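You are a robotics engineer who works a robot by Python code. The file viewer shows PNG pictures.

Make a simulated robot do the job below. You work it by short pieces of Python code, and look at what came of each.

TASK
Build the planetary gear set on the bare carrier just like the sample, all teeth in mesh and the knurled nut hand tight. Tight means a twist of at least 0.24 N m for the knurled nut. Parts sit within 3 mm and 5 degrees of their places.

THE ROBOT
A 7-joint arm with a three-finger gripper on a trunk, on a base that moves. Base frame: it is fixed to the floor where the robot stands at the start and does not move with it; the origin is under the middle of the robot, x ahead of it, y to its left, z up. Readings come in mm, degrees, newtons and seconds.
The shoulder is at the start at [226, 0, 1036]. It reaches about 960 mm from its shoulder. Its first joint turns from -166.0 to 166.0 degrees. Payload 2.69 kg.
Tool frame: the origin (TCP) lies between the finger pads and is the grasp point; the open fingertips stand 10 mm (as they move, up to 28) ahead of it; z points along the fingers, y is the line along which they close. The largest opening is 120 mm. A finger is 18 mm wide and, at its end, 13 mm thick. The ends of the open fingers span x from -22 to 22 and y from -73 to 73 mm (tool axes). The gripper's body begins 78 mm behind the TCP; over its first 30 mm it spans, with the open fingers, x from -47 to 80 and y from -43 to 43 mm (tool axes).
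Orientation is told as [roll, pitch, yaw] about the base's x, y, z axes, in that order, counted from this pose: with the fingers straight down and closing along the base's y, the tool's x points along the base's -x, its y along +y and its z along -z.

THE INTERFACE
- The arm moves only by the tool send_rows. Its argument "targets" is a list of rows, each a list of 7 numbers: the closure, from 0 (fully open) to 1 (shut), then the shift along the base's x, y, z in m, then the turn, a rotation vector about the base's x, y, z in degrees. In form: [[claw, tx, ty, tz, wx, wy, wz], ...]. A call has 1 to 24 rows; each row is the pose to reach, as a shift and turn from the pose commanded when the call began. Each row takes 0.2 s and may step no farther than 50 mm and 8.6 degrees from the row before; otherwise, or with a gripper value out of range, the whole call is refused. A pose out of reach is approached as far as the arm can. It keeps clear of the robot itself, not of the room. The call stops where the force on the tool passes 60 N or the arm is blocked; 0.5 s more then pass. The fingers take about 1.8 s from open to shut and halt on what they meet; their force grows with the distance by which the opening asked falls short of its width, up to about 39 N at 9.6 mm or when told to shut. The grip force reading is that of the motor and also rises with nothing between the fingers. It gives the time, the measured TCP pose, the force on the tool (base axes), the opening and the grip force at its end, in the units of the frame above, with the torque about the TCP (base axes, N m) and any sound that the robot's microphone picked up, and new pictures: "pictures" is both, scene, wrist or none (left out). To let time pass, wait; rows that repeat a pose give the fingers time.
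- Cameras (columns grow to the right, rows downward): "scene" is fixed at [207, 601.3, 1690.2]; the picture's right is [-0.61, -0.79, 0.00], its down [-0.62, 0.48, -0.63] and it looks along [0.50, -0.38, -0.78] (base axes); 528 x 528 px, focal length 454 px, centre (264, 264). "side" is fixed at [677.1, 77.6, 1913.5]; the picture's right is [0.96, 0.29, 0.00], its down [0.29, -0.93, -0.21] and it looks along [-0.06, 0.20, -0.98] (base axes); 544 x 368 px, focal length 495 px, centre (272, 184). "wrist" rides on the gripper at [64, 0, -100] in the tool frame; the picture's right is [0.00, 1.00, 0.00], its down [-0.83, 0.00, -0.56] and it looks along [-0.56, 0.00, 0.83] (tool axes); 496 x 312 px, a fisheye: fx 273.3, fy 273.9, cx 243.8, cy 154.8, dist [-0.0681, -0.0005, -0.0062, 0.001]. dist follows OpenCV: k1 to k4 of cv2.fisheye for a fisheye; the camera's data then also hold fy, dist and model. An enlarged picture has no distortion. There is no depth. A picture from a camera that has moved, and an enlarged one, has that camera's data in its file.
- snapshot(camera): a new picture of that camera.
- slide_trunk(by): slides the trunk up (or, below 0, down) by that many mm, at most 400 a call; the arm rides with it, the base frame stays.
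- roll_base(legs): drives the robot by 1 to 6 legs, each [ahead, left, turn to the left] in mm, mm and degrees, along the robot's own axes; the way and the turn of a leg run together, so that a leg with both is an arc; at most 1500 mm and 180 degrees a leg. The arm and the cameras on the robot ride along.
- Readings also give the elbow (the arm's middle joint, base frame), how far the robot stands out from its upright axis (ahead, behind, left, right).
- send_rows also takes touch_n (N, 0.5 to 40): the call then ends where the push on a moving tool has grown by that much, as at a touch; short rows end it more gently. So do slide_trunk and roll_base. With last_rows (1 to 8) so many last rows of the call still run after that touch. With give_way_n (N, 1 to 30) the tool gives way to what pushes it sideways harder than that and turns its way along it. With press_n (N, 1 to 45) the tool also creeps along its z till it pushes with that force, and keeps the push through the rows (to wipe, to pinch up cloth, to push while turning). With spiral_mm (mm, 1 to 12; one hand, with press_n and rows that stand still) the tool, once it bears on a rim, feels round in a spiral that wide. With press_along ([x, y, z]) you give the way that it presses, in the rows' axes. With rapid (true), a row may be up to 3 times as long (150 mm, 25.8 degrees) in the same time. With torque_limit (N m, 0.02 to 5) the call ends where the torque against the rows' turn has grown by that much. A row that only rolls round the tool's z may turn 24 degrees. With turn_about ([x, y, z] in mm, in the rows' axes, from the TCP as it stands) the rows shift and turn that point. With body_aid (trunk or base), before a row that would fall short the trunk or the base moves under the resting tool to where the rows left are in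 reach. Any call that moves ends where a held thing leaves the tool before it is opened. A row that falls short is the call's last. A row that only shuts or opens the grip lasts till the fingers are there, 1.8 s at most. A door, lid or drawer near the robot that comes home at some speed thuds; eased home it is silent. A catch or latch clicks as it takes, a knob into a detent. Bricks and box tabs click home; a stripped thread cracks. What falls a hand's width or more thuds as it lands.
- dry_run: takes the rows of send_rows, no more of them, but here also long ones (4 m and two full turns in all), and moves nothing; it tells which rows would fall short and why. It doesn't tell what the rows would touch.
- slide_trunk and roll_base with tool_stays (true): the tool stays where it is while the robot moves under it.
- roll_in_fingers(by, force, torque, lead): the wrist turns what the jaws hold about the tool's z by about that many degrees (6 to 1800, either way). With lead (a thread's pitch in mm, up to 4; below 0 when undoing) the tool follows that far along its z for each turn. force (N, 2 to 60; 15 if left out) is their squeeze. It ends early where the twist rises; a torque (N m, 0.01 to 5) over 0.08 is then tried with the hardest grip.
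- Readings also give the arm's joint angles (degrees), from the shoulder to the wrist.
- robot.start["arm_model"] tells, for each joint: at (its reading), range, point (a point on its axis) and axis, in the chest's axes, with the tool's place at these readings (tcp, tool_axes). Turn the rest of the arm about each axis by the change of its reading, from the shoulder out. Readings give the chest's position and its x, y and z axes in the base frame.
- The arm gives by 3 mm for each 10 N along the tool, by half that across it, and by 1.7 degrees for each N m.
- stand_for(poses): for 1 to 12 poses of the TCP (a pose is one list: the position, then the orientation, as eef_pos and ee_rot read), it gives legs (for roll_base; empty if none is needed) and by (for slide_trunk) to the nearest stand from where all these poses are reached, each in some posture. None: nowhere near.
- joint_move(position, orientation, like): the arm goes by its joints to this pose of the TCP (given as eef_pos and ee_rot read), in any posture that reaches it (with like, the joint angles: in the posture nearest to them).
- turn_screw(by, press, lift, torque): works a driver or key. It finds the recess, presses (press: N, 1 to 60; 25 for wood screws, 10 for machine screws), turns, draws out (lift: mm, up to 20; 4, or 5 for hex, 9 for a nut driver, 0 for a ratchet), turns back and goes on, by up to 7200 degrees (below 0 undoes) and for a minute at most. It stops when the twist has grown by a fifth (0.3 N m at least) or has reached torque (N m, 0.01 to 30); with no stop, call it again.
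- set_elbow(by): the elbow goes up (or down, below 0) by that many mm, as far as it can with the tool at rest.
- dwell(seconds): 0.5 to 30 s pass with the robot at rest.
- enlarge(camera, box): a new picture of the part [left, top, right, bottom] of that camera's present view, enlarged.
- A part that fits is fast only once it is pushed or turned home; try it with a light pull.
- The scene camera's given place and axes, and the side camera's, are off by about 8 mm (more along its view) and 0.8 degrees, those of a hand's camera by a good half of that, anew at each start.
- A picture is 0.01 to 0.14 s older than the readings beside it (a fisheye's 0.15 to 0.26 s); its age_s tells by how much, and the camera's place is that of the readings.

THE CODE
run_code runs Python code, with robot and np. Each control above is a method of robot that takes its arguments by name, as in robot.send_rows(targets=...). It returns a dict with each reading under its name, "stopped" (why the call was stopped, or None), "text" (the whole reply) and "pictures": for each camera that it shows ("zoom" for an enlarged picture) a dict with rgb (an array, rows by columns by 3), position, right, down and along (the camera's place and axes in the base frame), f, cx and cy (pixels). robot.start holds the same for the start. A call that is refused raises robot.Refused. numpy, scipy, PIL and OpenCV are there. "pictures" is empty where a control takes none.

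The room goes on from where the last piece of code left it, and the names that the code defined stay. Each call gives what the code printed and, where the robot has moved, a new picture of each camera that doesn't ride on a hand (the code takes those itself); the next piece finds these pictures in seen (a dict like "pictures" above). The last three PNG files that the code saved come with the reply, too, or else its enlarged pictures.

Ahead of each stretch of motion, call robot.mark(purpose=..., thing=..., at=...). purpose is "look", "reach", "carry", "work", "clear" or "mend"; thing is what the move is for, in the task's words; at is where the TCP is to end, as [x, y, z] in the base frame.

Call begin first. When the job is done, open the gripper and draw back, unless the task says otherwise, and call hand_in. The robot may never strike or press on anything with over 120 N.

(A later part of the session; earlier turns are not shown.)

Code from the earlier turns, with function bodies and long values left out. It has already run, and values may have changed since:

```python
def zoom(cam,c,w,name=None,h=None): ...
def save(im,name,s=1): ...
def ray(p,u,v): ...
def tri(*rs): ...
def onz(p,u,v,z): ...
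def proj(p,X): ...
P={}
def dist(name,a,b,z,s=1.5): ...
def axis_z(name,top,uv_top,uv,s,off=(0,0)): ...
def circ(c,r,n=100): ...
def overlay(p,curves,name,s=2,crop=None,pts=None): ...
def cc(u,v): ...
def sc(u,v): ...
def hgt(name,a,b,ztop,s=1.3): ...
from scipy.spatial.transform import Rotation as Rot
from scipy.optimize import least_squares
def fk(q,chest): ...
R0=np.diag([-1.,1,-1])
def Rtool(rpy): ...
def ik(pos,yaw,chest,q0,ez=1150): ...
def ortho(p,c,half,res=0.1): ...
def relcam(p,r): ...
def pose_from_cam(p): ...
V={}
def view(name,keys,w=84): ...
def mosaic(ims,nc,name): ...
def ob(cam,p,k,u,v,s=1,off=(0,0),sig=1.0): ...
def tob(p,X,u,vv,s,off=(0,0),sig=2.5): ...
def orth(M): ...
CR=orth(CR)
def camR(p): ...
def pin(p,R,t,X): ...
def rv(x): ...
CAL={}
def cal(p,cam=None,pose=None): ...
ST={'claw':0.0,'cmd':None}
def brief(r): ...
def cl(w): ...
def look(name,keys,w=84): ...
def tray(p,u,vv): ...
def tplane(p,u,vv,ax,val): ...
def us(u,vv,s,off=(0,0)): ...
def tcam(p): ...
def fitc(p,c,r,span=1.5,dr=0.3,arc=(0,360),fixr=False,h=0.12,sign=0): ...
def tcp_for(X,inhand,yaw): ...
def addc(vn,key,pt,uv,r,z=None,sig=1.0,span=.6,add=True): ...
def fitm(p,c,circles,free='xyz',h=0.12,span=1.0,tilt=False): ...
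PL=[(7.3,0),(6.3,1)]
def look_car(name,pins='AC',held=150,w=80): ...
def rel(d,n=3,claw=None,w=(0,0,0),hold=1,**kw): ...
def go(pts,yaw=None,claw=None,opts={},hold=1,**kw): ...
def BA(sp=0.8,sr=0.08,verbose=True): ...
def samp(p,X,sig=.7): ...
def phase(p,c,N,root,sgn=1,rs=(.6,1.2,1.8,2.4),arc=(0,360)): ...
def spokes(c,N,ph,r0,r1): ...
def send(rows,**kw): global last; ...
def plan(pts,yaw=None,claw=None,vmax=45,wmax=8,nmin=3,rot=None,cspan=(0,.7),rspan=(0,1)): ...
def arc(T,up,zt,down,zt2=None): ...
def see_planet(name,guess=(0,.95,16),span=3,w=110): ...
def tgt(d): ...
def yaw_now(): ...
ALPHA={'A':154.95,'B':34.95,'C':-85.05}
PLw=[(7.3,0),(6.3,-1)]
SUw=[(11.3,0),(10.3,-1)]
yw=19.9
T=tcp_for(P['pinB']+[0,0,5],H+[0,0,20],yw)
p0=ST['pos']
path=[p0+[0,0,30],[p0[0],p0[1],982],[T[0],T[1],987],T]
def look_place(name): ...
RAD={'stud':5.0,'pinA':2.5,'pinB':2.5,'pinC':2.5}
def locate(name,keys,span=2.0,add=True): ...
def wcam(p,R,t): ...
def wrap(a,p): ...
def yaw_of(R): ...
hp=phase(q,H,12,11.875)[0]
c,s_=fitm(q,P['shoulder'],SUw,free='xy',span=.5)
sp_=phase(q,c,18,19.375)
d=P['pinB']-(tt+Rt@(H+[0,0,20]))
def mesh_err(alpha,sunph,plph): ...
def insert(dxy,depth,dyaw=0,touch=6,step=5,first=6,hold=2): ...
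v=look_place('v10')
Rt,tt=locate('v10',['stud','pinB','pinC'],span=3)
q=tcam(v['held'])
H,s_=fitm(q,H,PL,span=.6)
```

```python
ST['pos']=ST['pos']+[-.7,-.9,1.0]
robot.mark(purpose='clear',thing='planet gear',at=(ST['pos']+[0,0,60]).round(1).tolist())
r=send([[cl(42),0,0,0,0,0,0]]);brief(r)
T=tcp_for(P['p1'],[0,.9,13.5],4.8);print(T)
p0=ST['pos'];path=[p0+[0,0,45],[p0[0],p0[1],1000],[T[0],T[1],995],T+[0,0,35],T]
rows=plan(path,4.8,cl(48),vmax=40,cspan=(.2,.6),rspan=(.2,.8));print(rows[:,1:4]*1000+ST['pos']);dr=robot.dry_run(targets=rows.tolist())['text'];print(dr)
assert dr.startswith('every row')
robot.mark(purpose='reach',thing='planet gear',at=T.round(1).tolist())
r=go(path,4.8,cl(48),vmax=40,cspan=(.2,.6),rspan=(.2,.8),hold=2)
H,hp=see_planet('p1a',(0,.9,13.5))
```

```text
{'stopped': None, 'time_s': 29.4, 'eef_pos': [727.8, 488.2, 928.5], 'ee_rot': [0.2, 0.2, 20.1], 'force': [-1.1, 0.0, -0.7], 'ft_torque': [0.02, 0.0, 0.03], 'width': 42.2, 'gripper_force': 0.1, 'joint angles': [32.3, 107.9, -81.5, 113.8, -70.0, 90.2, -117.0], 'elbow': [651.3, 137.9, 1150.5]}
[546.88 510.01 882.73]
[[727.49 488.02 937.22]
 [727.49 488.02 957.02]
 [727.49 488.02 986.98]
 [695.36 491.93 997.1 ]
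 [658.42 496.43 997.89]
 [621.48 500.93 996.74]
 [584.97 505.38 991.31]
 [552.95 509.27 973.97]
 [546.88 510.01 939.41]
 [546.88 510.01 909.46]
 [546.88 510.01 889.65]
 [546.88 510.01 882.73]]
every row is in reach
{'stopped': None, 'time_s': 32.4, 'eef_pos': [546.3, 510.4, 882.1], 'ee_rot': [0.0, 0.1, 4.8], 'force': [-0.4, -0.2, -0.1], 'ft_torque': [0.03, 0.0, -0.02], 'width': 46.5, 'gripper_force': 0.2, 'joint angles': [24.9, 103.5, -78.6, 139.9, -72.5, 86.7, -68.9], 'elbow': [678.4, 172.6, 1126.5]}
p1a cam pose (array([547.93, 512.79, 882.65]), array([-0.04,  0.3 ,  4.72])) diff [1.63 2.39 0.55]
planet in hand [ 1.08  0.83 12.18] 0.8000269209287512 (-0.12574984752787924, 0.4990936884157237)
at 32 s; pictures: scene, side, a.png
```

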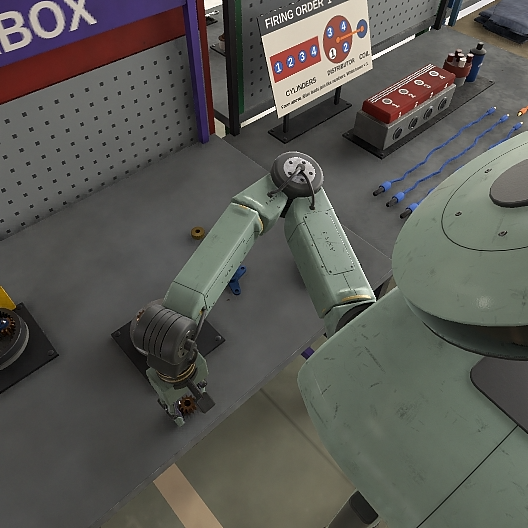

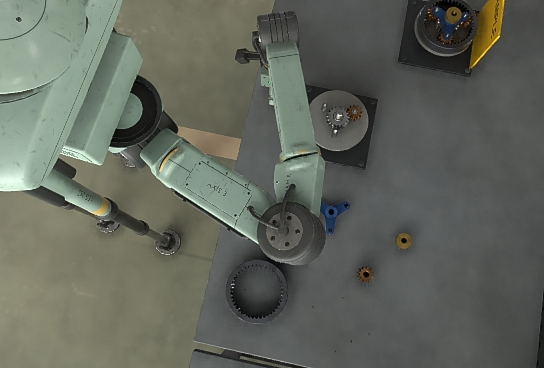

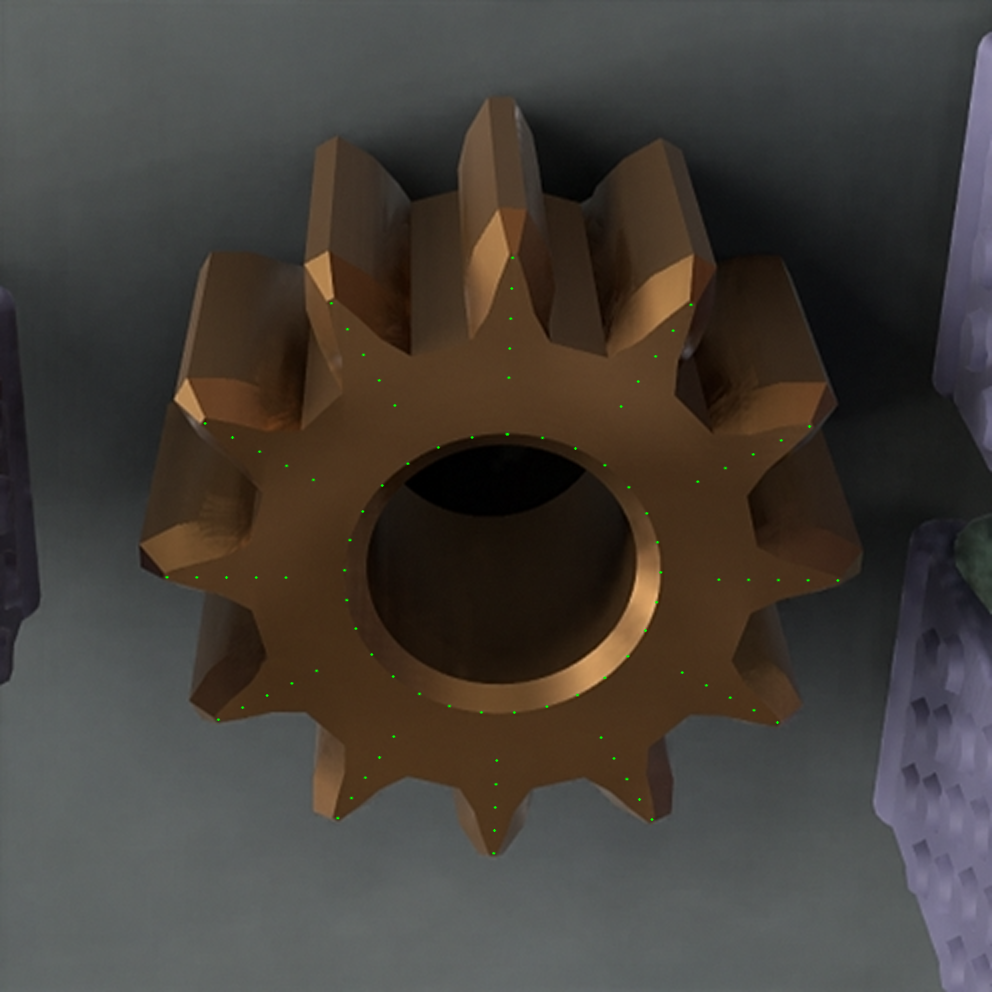

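```python
def phases_fixed(cam='side',keys='B',show=None):
    p=zoom(cam,(337,118) if cam=='side' else (165,322),90 if cam=='side' else 88);q=cal(p,cam);out={};cur=[]
    c,s_=fitm(q,P['shoulder'],SUw,free='xy',span=.45);ph=phase(q,c,18,19.375);out['sun']=ph[0];print('sun',c-P['shoulder'],round(s_,2),ph);cur+=spokes(c,18,ph[0],18,23)
    for k in keys:
        c0=np.r_[P['pin'+k][:2],920.0];c,s_=fitm(q,c0,PLw,free='xy',span=.45);ph=phase(q,c,12,11.875);out[k]=ph[0];print(k,c-c0,round(s_,2),ph,'mesh',mesh_err(ALPHA[k],out['sun'],ph[0]));cur+=spokes(c,12,ph[0],10,15.5)
    if show: overlay(q,cur,show,2.5)
    return out
phs=phases_fixed('side','B','c.png')
r=send([[cl(18),0,0,0,0,0,0]]*2);brief(r)
yw=ALPHA['A']-165-1.5*wrap(phs['sun']-ALPHA['A'],20)+hp;print(yw);assert abs(yw+10)<3
T=tcp_for(P['pinA']+[0,0,5],H+[0,0,20],yw);print(T)
robot.mark(purpose='carry',thing='planet gear',at=(T-[0,0,35]).round(1).tolist())
p0=ST['pos'];path=[p0+[0,0,40],[p0[0],p0[1],982],[T[0],T[1],987],T]
r=go(path,yw,vmax=30,hold=3,rspan=(.15,.9))
v=look_place('v11')
```

```text
sun [ 0.2  -0.17  0.  ] 0.54 (-5.025493837940507, 0.600902413792691)
B [ 0.3  -0.34  0.  ] 0.6 (-9.927917039642372, 0.4826744378667539) mesh 0.15884220344685218
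{'stopped': None, 'time_s': 33.6, 'eef_pos': [546.2, 510.3, 881.8], 'ee_rot': [0.0, 0.1, 4.8], 'force': [0.2, -1.0, -0.4], 'ft_torque': [0.0, -0.01, 0.0], 'width': 32.4, 'gripper_force': 38.9, 'joint angles': [24.9, 103.5, -78.7, 139.9, -72.5, 86.7, -68.8], 'elbow': [678.4, 172.6, 1126.5]}
-10.212509090617155
[664.27 482.44 967.18]
{'stopped': None, 'time_s': 36.3, 'eef_pos': [665.7, 483.5, 967.4], 'ee_rot': [0.3, 0.0, -10.2], 'force': [1.1, 0.0, -0.4], 'ft_torque': [0.0, -0.02, 0.01], 'width': 32.4, 'gripper_force': 39.3, 'joint angles': [33.4, 105.2, -70.7, 122.2, -66.8, 97.3, -76.8], 'elbow': [649.9, 125.6, 1141.5]}
v11 cam pose (array([664.83, 483.82, 967.3 ]), array([  0.19,  -0.08, -10.28])) diff [-0.87  0.32 -0.1 ]
at 36 s; pictures: scene, side, c.png, a.png
```

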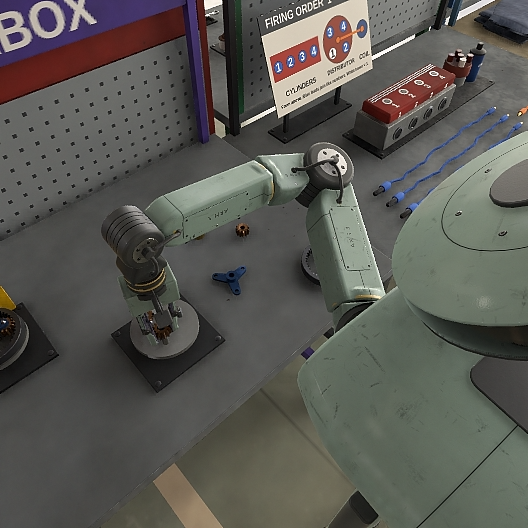

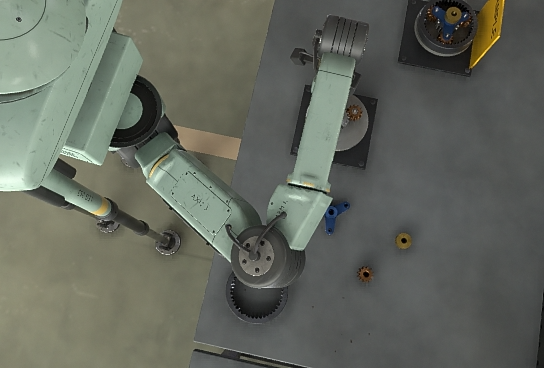

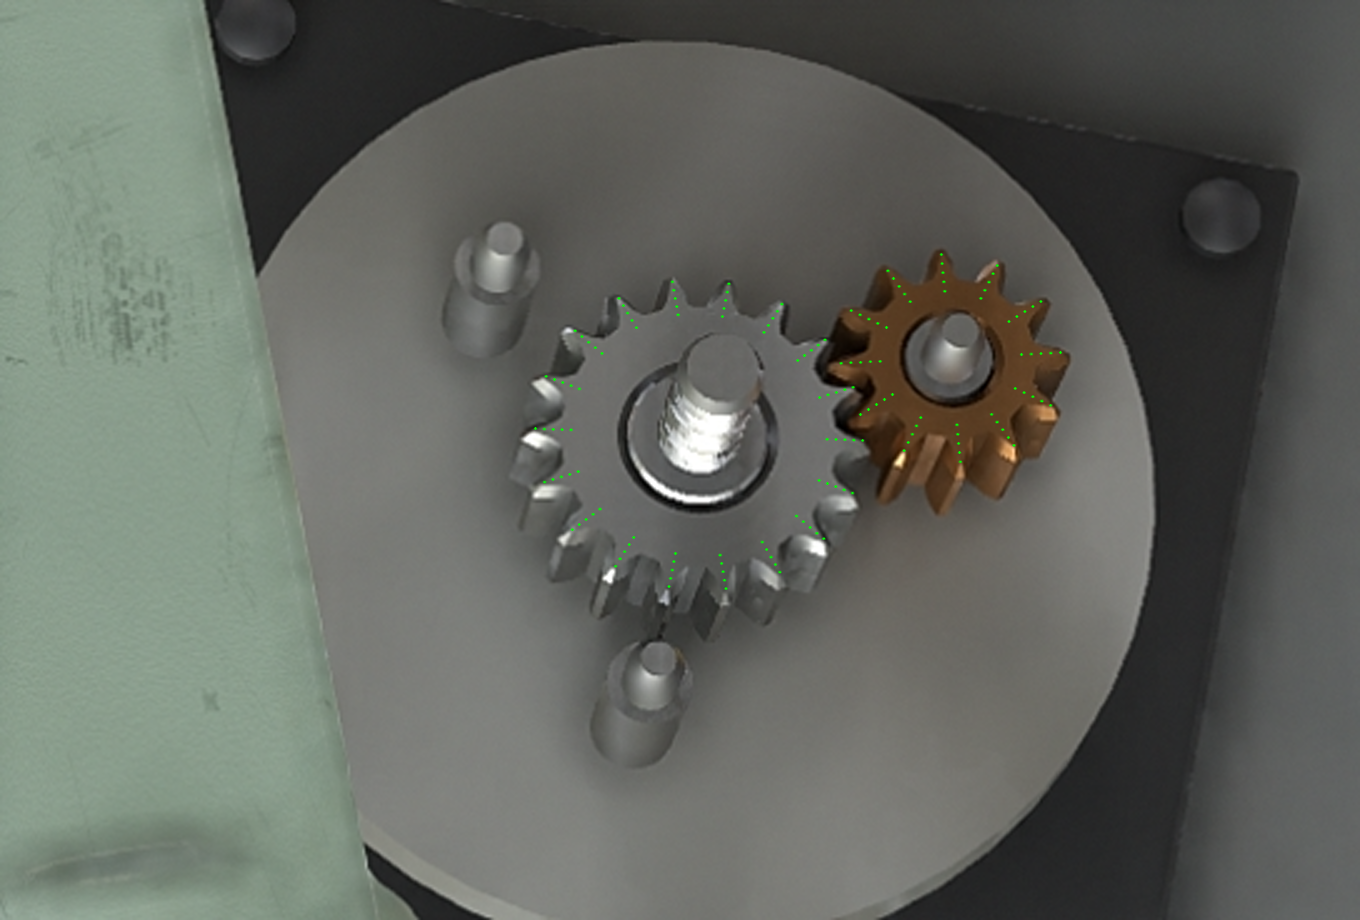

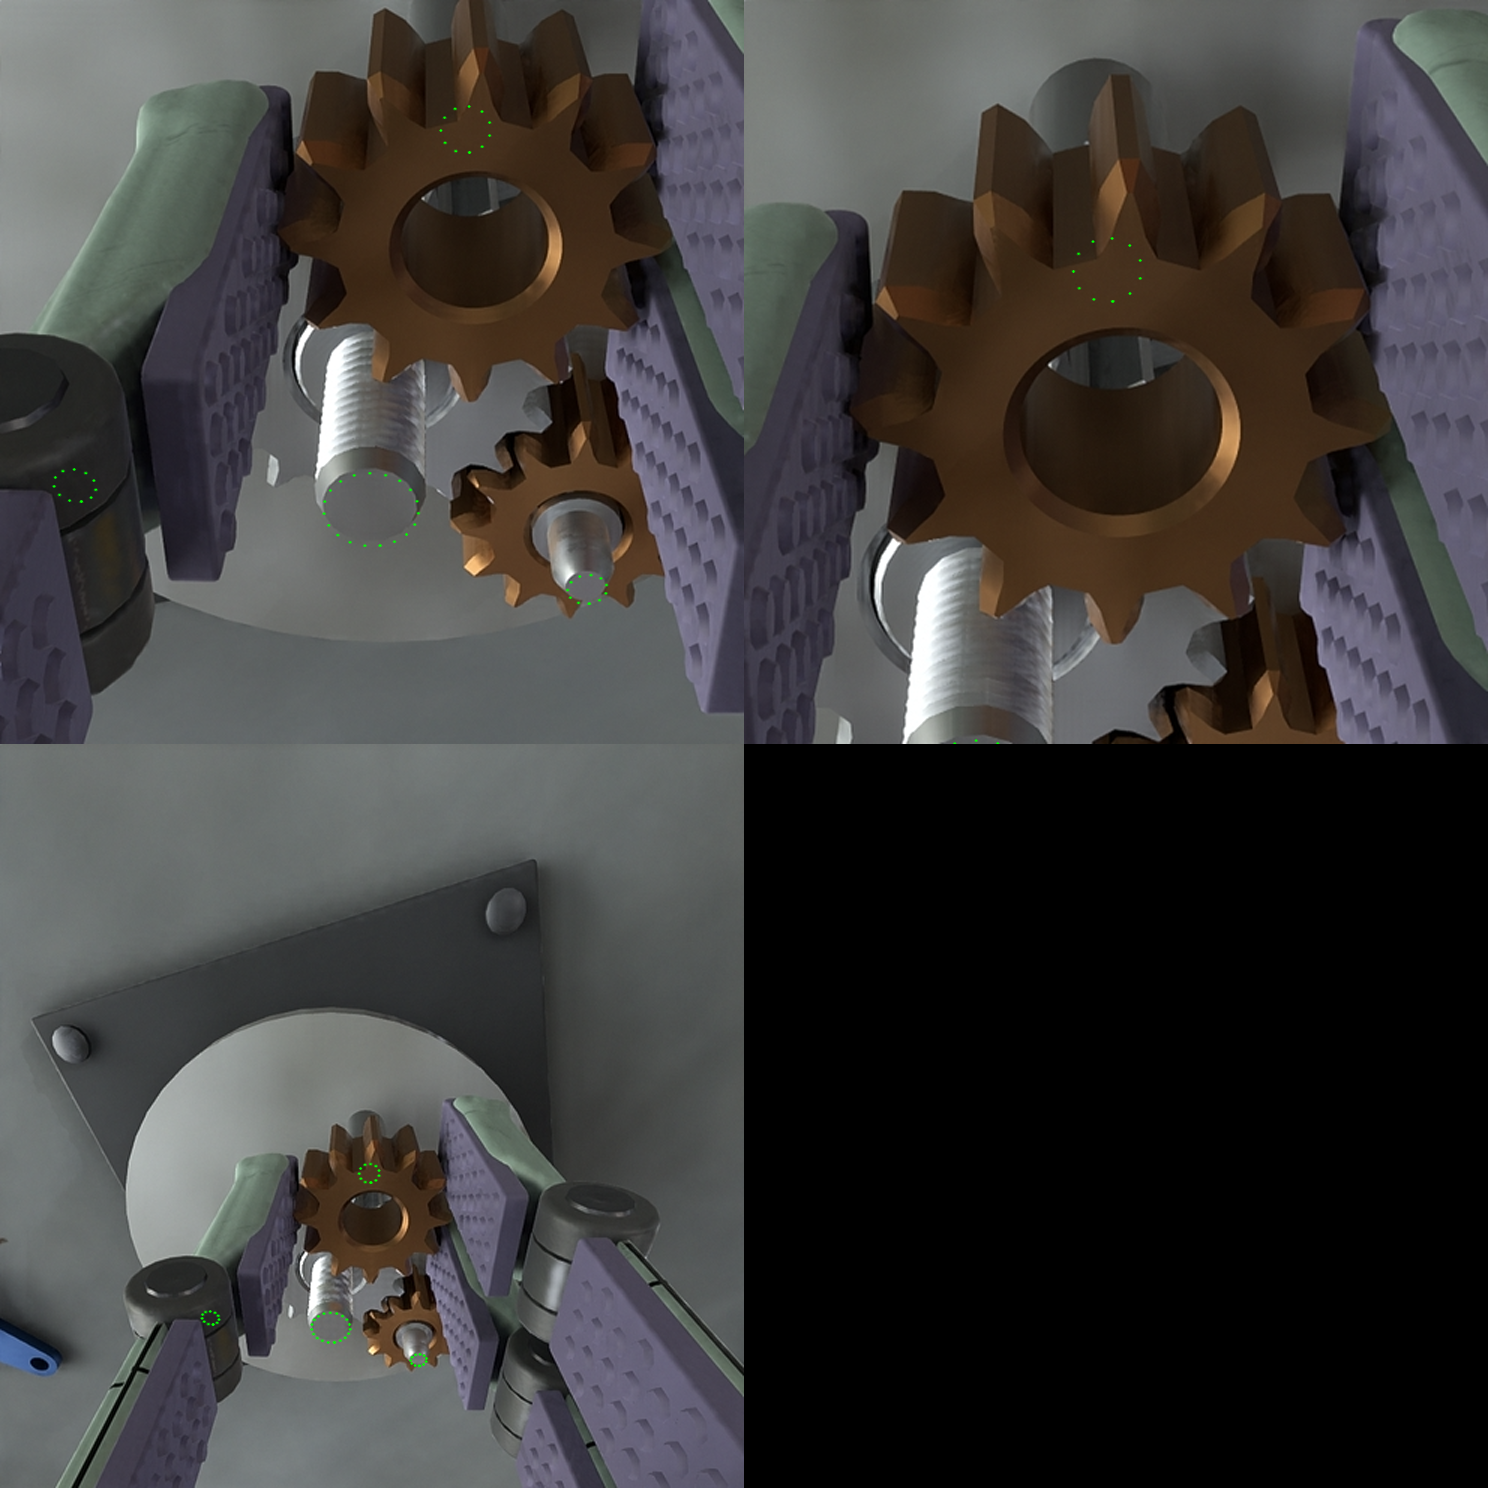

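```python
Rt,tt=locate('v11',['stud','pinB'])
q=tcam(v['held']);H,s_=fitm(q,H,PL,span=.6);hp=phase(q,H,12,11.875)[0];print('held',H,s_,hp)
PC=np.r_[P['stud'][:2],900.0]
print('rim v6',fitc(cal(V['v6']['wide'],'v6'),PC,67.7,span=.6,dr=.6,h=.4),'v4',fitc(cal(V['v4']['wide'],'v4'),PC,67.7,span=.6,dr=.6,h=.4))
print('rim now',fitc(wcam(v['wide'],Rt,tt),PC,67.7,span=.6,dr=.6,h=.4))
print('pin foot',fitc(wcam(v['held'],Rt,tt),np.r_[P['pinA'][:2],900],6,span=.8,fixr=True,arc=(100,260)),P['pinA'])
d=P['pinA']-(tt+Rt@(H+[0,0,20]));print('offset',d)
print('mesh err',mesh_err(ALPHA['A'],phs['sun'],180+yaw_of(Rt)-hp))
```

```text
stud [-0.58  0.03  0.  ] 4.94 0.62
pinB [-0.62 -0.09  0.  ] 2.52 0.61
tool - cmd [0.19 0.06 0.46 0.01] res [-0.1   0.13  0.12 -0.15]
held [ 1.01  0.87 12.02] 0.761634788761795 -0.23156403031070538
rim v6 (array([697.12, 467.39, 900.  ]), np.float64(67.61962914632764), np.float64(0.687759466159276)) v4 (array([697.25, 467.48, 900.  ]), np.float64(67.77738792333848), np.float64(0.6415154637402771))
rim now (array([696.84, 467.43, 900.  ]), np.float64(67.69076178130075), np.float64(0.5922000807553308))
pin foot (array([663.19, 483.51, 900.  ]), 6, np.float64(0.6850601978940795)) [663.35 483.45 930.  ]
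offset [-0.33 -0.18 -5.62]
mesh err 0.05245858055741337
at 36 s; pictures: b.png
```

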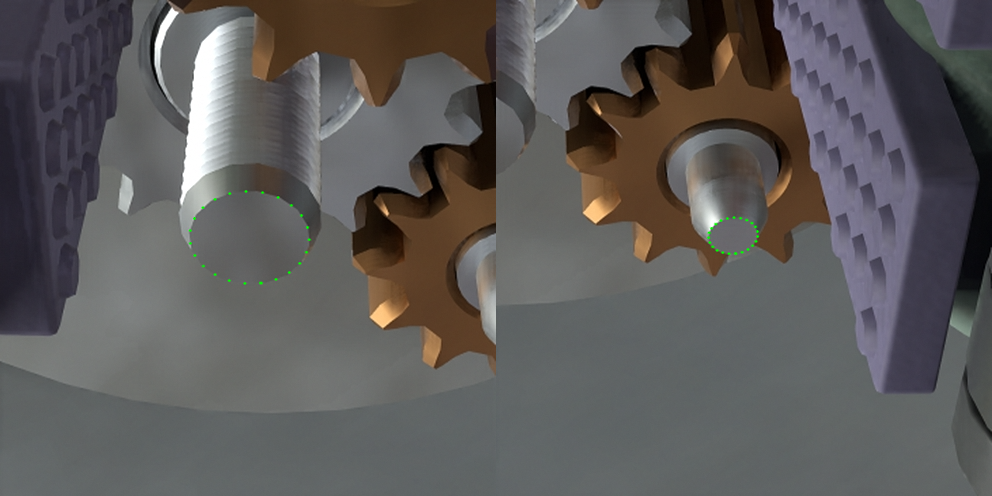

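```python
r=insert([-.5,-.2],-d[2]+30.0,0,hold=1)
v=look_place('v12')
Rt,tt=locate('v12',['stud','pinA'],span=2)
q=tcam(v['held']);H,s_=fitm(q,H,PL,span=.6);print('held',H,s_,'gear top',tt+Rt@H)
```

```text
{'stopped': None, 'time_s': 38.3, 'eef_pos': [664.8, 482.5, 931.0], 'ee_rot': [0.3, 0.0, -10.2], 'force': [0.1, 0.0, 3.9], 'ft_torque': [-0.06, 0.06, 0.01], 'width': 32.4, 'gripper_force': 38.8, 'joint angles': [33.6, 102.8, -74.8, 124.7, -70.8, 94.7, -76.0], 'elbow': [654.3, 122.7, 1123.4]}
None
v12 cam pose (array([664.73, 484.36, 932.13]), array([  0.16,  -0.03, -10.23])) diff [-0.07  1.86  1.13]
stud [-2.41  0.52  0.  ] 4.87 0.61
pinA [-1.23  0.08  0.  ] 2.47 0.78
tool - cmd [0.09 0.01 1.9  0.01] res [ 0.06  0.15 -0.06 -0.1 ]
held [ 1.19  0.89 11.67] 0.6743848129410982 gear top [662.86 483.37 921.8 ]
at 38 s; pictures: scene, side, a.png, b.png
```

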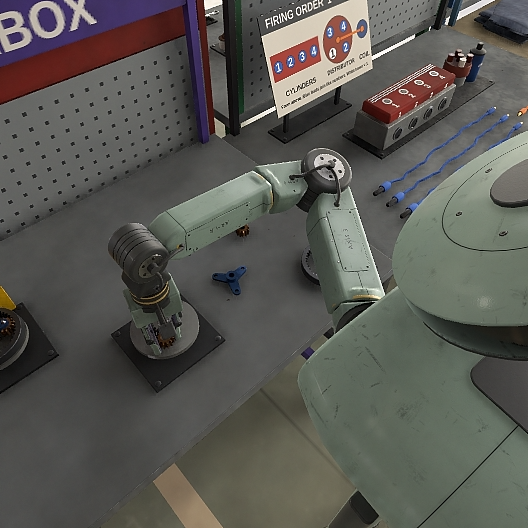

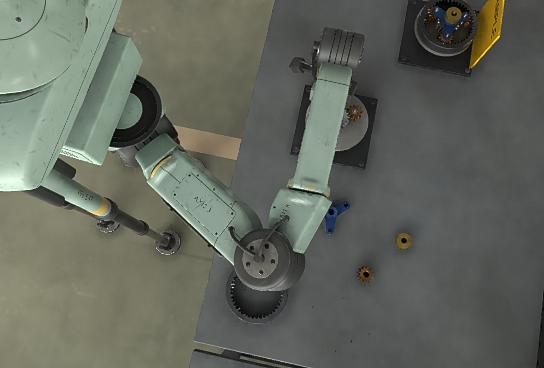

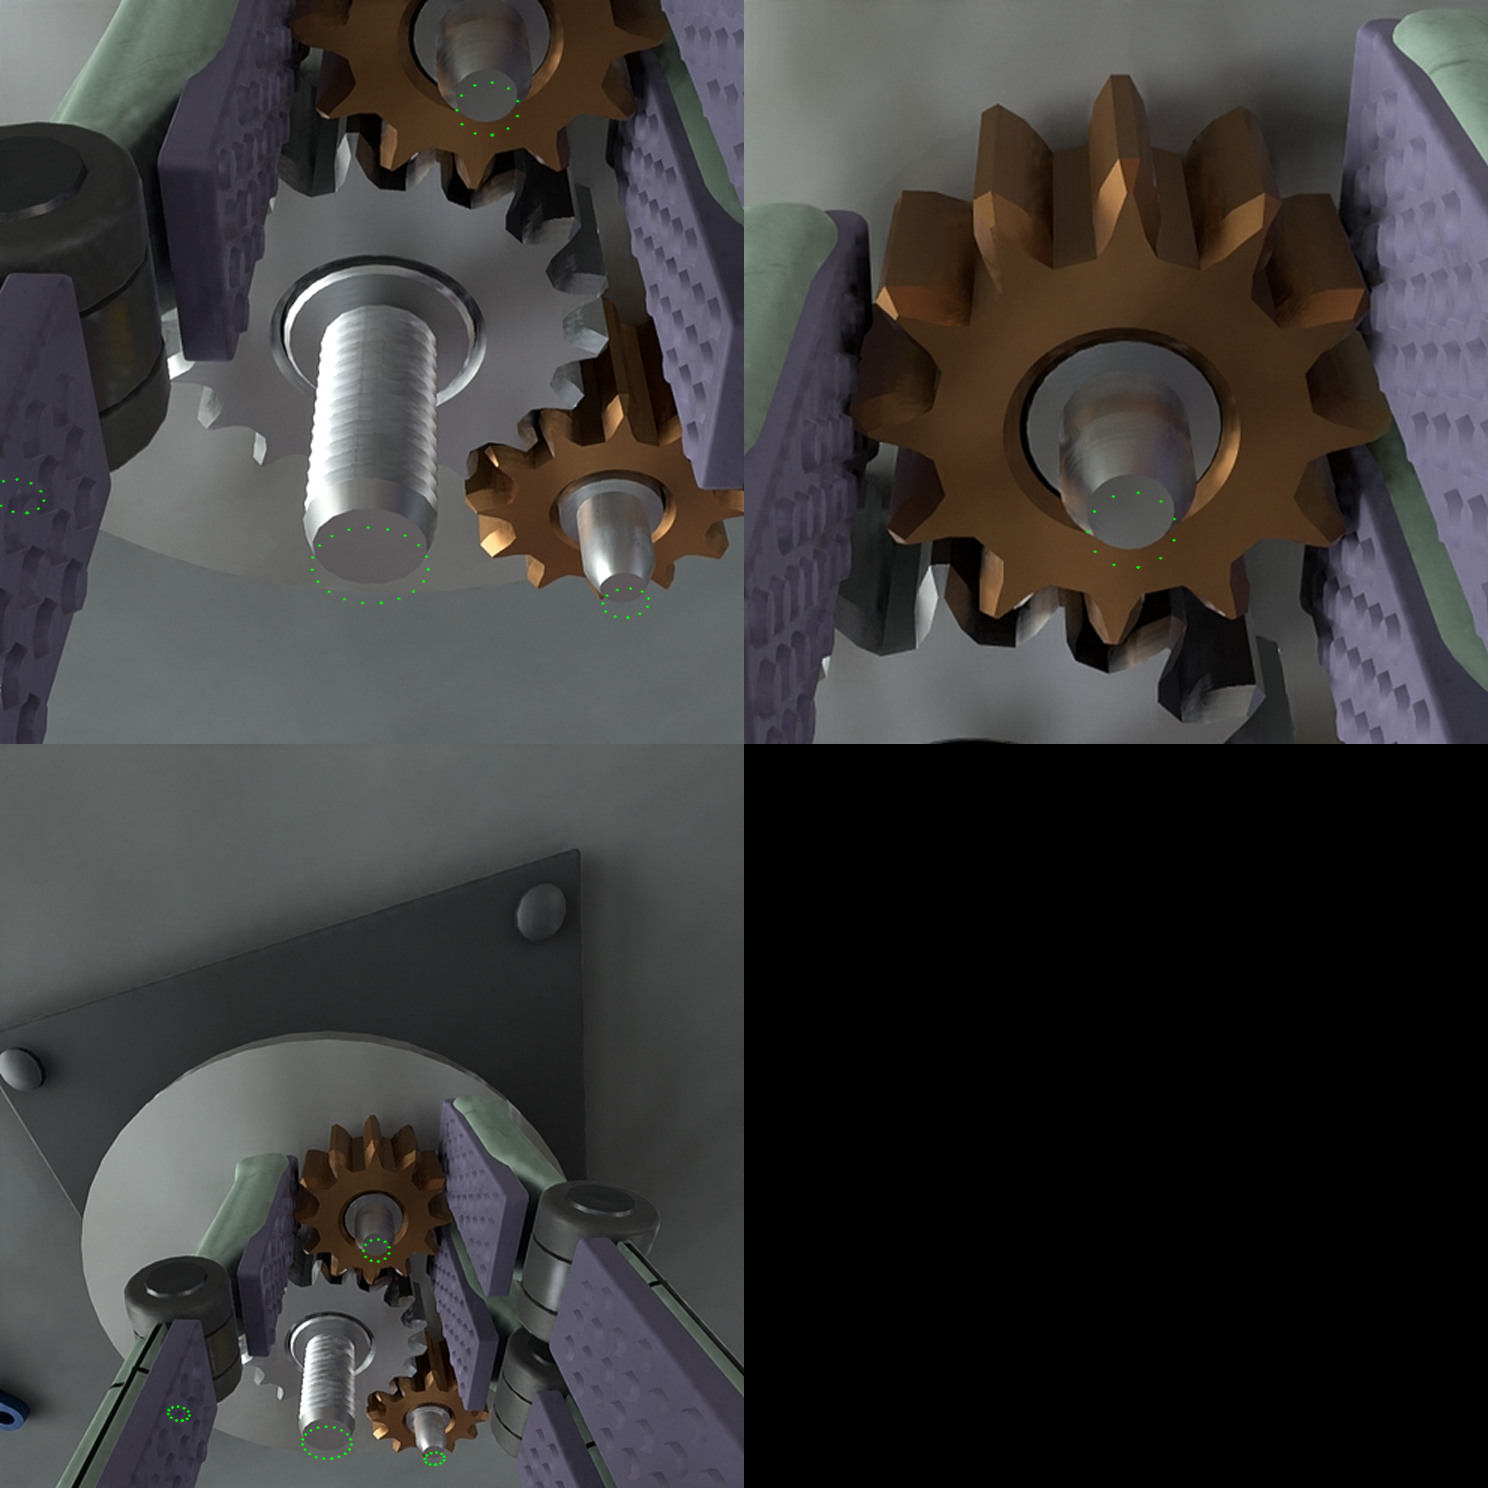

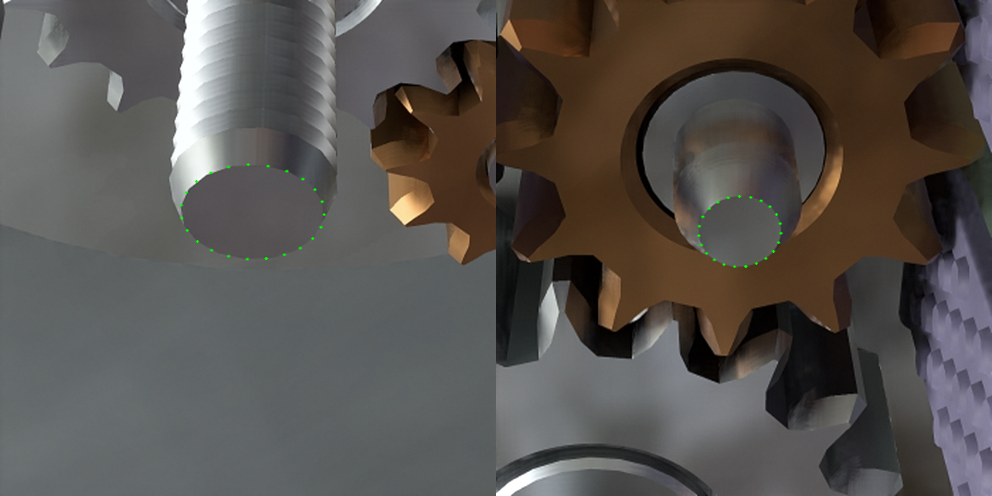

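```python
robot.mark(purpose='clear',thing='planet gear',at=(ST['pos']+[0,0,60]).round(1).tolist())
r=send([[cl(42),0,0,0,0,0,0]]);brief(r)
T=tcp_for(P['p3'],[0,.9,13.0],-59);print(T)
p0=ST['pos'];path=[p0+[0,0,45],[p0[0],p0[1],1002],[T[0],T[1],990],T+[0,0,35],T]
kw=dict(vmax=46,cspan=(.2,.6),rspan=(.12,.88))
rows=plan(path,-59,cl(48),**kw);print(rows[:,1:4]*1000+ST['pos']);dr=robot.dry_run(targets=rows.tolist())['text'];print(dr)
assert dr.startswith('every row')
robot.mark(purpose='reach',thing='planet gear',at=T.round(1).tolist())
r=go(path,-59,cl(48),hold=2,**kw)
H,hp=see_planet('p3a',(0,.9,13.0))
phs=phases_fixed('side','AB','c.png')
```

```text
{'stopped': None, 'time_s': 39.3, 'eef_pos': [664.8, 482.5, 931.0], 'ee_rot': [0.3, 0.0, -10.2], 'force': [-0.4, 0.5, -0.2], 'ft_torque': [0.01, 0.0, -0.02], 'width': 42.6, 'gripper_force': 0.1, 'joint angles': [33.6, 102.9, -74.7, 124.7, -70.7, 94.7, -76.0], 'elbow': [654.3, 122.7, 1123.4]}
[846.38 169.28 882.07]
[[663.77 482.24 938.29]
 [663.77 482.24 957.88]
 [663.77 482.24 988.6 ]
 [682.18 450.68 996.93]
 [704.37 412.67 997.92]
 [727.12 373.66 997.48]
 [749.88 334.67 996.33]
 [772.62 295.7  994.47]
 [795.31 256.81 991.04]
 [817.84 218.19 984.78]
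 [838.97 181.98 971.84]
 [846.38 169.28 939.11]
 [846.38 169.28 908.39]
 [846.38 169.28 888.8 ]
 [846.38 169.28 882.07]]
every row is in reach
{'stopped': None, 'time_s': 42.8, 'eef_pos': [847.9, 170.0, 882.8], 'ee_rot': [-0.1, 0.1, -58.8], 'force': [0.4, 0.2, 0.6], 'ft_torque': [0.02, 0.0, 0.01], 'width': 48.3, 'gripper_force': 0.1, 'joint angles': [63.1, 97.0, -84.4, 98.8, -82.0, 94.5, -84.7], 'elbow': [535.7, -15.2, 1087.0]}
p3a cam pose (array([846.66, 167.91, 880.91]), array([ -0.22,   0.16, -58.92])) diff [-1.24 -2.09 -1.89]
planet in hand [ 0.44  0.5  12.04] 0.8368538811609436 (0.2793451350413677, 0.6423565166731909)
sun [ 0.39 -0.15  0.  ] 0.54 (-5.182709025212089, 0.6122092934524626)
A [ 0.48 -0.54  0.  ] 0.59 (-9.997060858235587, 0.4425506607127011) mesh -0.14612439605372174
B [ 0.11 -0.11  0.  ] 0.61 (-9.873900963705658, 0.4851076037440717) mesh -0.022964501523802028
at 43 s; pictures: scene, side, a.png, c.png
```

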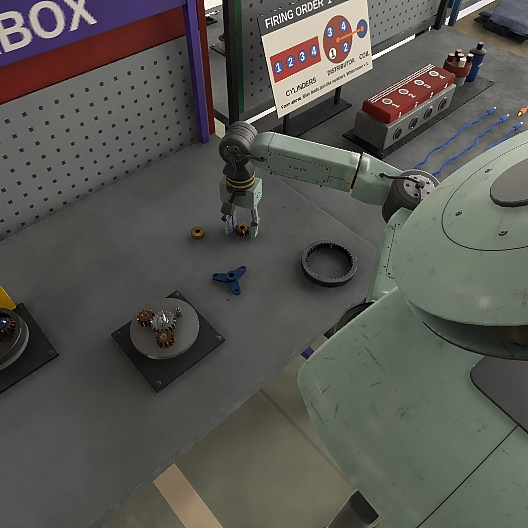

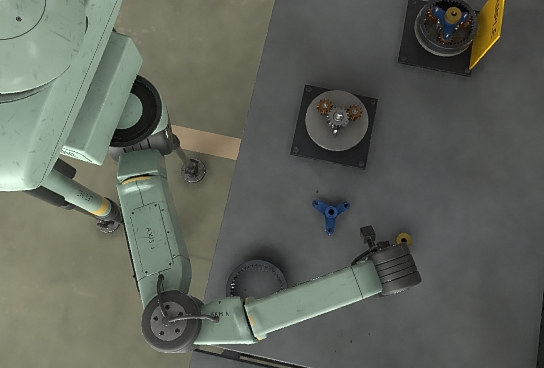

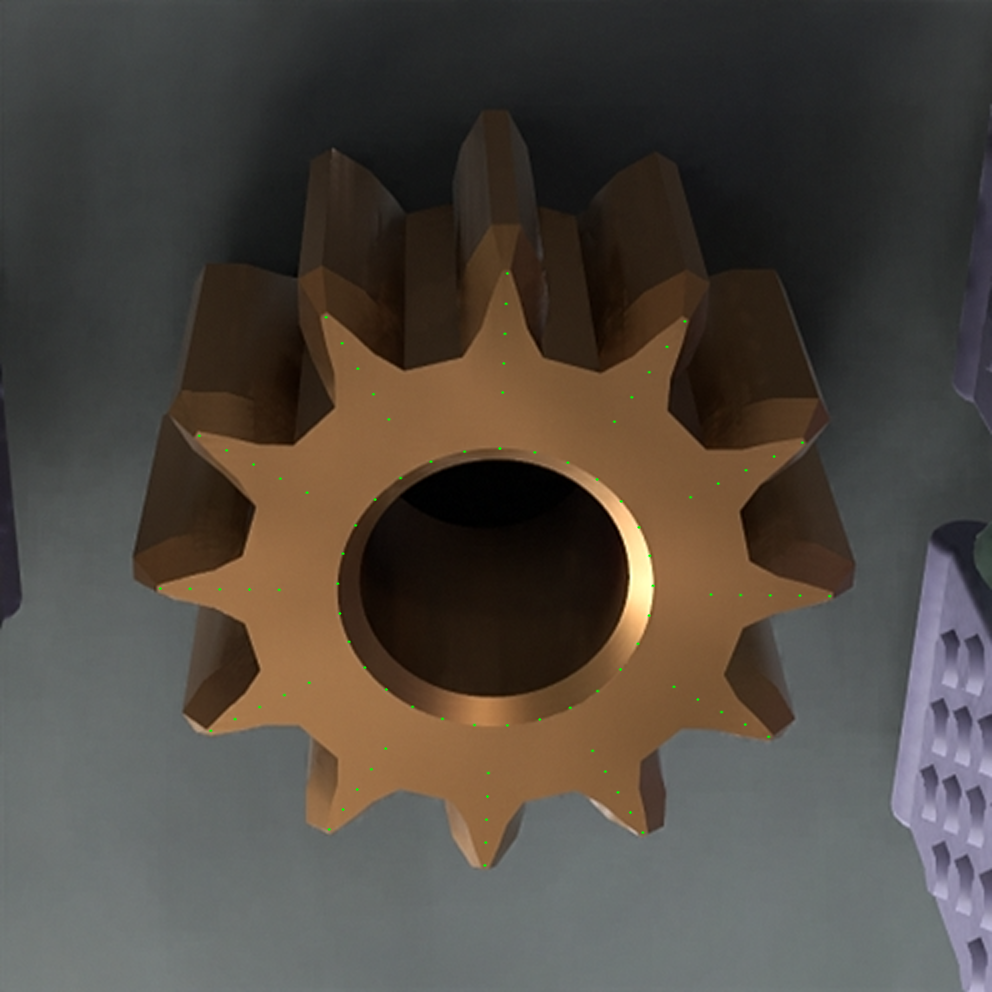

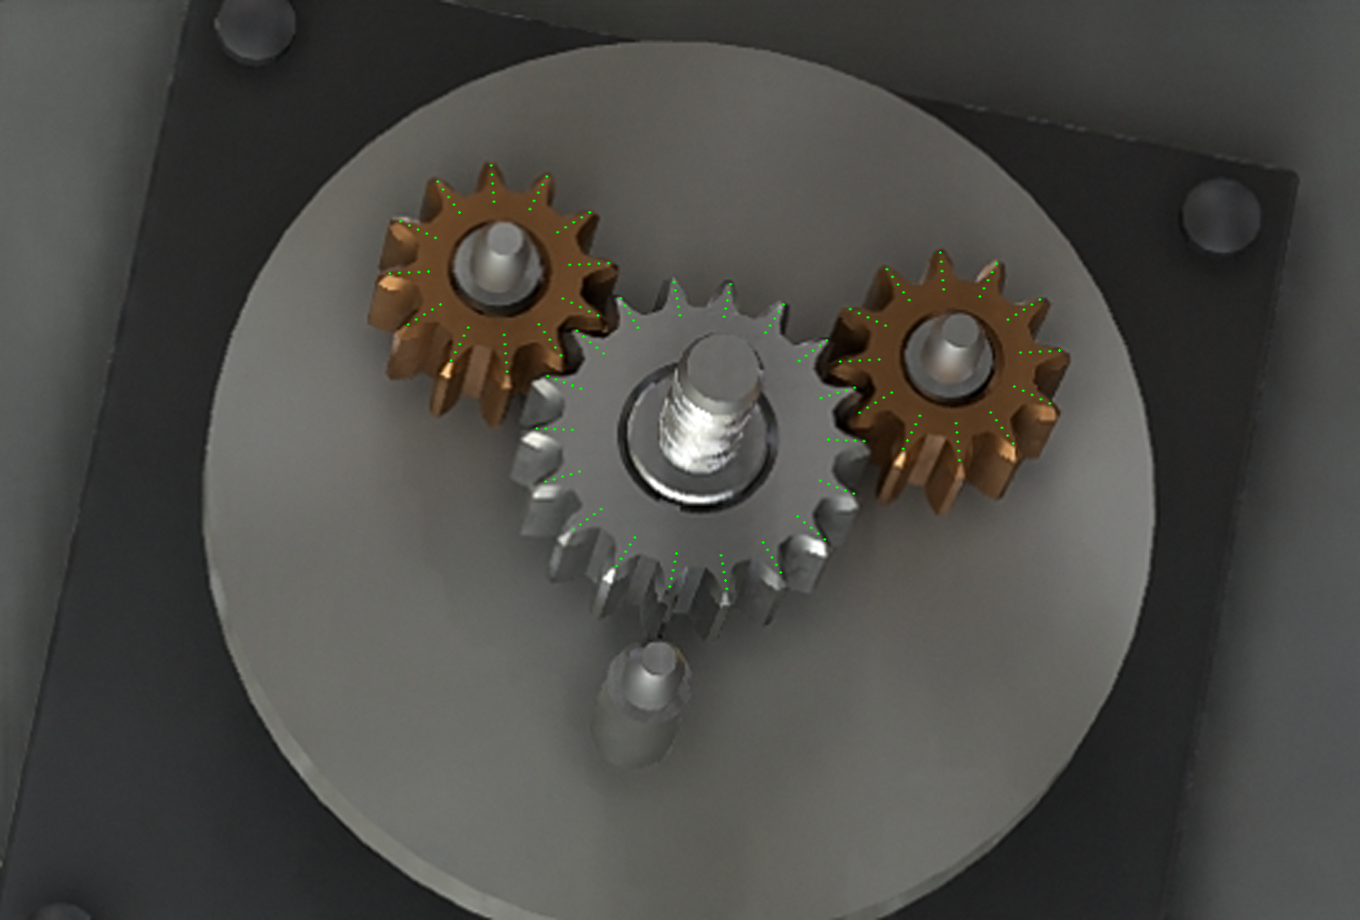

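```python
r=send([[cl(18),0,0,0,0,0,0]]*2);brief(r)
H[1]=.85
yw=ALPHA['C']-15-1.5*wrap(phs['sun']-ALPHA['C'],20)+hp*.5;print(yw);assert abs(yw+100)<3
T=tcp_for(P['pinC']+[0,0,5],H+[0,0,20],yw);print(T)
robot.mark(purpose='carry',thing='planet gear',at=(T-[0,0,35]).round(1).tolist())
p0=ST['pos'];path=[p0+[0,0,30],[p0[0],p0[1],970],[T[0],T[1],992],T]
r=go(path,yw,vmax=38,hold=3,rspan=(.1,.9))
v=look_place('v13')
Rt,tt=locate('v13',['stud','pinA','pinB'])
q=tcam(v['held']);H,s_=fitm(q,H,PL,span=.6);hp=phase(q,H,12,11.875)[0];print('held',H,s_,hp)
q=wcam(v['sun'],Rt,tt);c,s_=fitm(q,P['shoulder'],SUw,free='xy',span=.5);sp_=phase(q,c,18,19.375);print('sun',c-P['shoulder'],sp_)
d=P['pinC']-(tt+Rt@(H+[0,0,20]));print('offset',d)
me=mesh_err(ALPHA['C'],sp_[0],180+yaw_of(Rt)-hp);print('mesh err',me)
```

```text
{'stopped': None, 'time_s': 44.0, 'eef_pos': [847.9, 170.0, 882.9], 'ee_rot': [-0.1, 0.1, -58.8], 'force': [0.3, -0.5, -0.3], 'ft_torque': [-0.02, 0.02, -0.02], 'width': 32.4, 'gripper_force': 39.0, 'joint angles': [63.1, 97.0, -84.4, 98.8, -82.0, 94.5, -84.7], 'elbow': [535.7, -15.2, 1087.0]}
-99.71126389466117
[699.64 429.99 967.04]
{'stopped': None, 'time_s': 47.5, 'eef_pos': [699.9, 429.6, 966.1], 'ee_rot': [0.0, 0.0, -99.8], 'force': [-0.2, -0.6, -0.4], 'ft_torque': [0.02, -0.02, 0.0], 'width': 32.4, 'gripper_force': 38.8, 'joint angles': [43.5, 109.9, -73.9, 120.7, -64.6, 92.9, 0.5], 'elbow': [614.8, 79.0, 1164.8]}
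v13 cam pose (array([699.9 , 428.88, 965.36]), array([ -0.14,   0.03, -99.84])) diff [-0.   -0.72 -0.74]
stud [-0.09 -0.36  0.  ] 4.94 0.46
pinA [ 0.03 -0.36  0.  ] 2.51 0.75
pinB [-0.29 -0.39  0.  ] 2.49 0.71
tool - cmd [0.12 0.4  0.36 0.02] res [-0.05 -0.25 -0.08  0.32  0.43  0.05]
held [-0.04  0.84 11.6 ] 0.7913175077762047 0.06876507021755675
sun [-0.04 -0.02  0.  ] (-5.220828816944258, 0.564608542743449)
offset [ 0.04  0.04 -5.8 ]
mesh err -0.09704208406249393
at 48 s; pictures: scene, side, a.png, b.png
```

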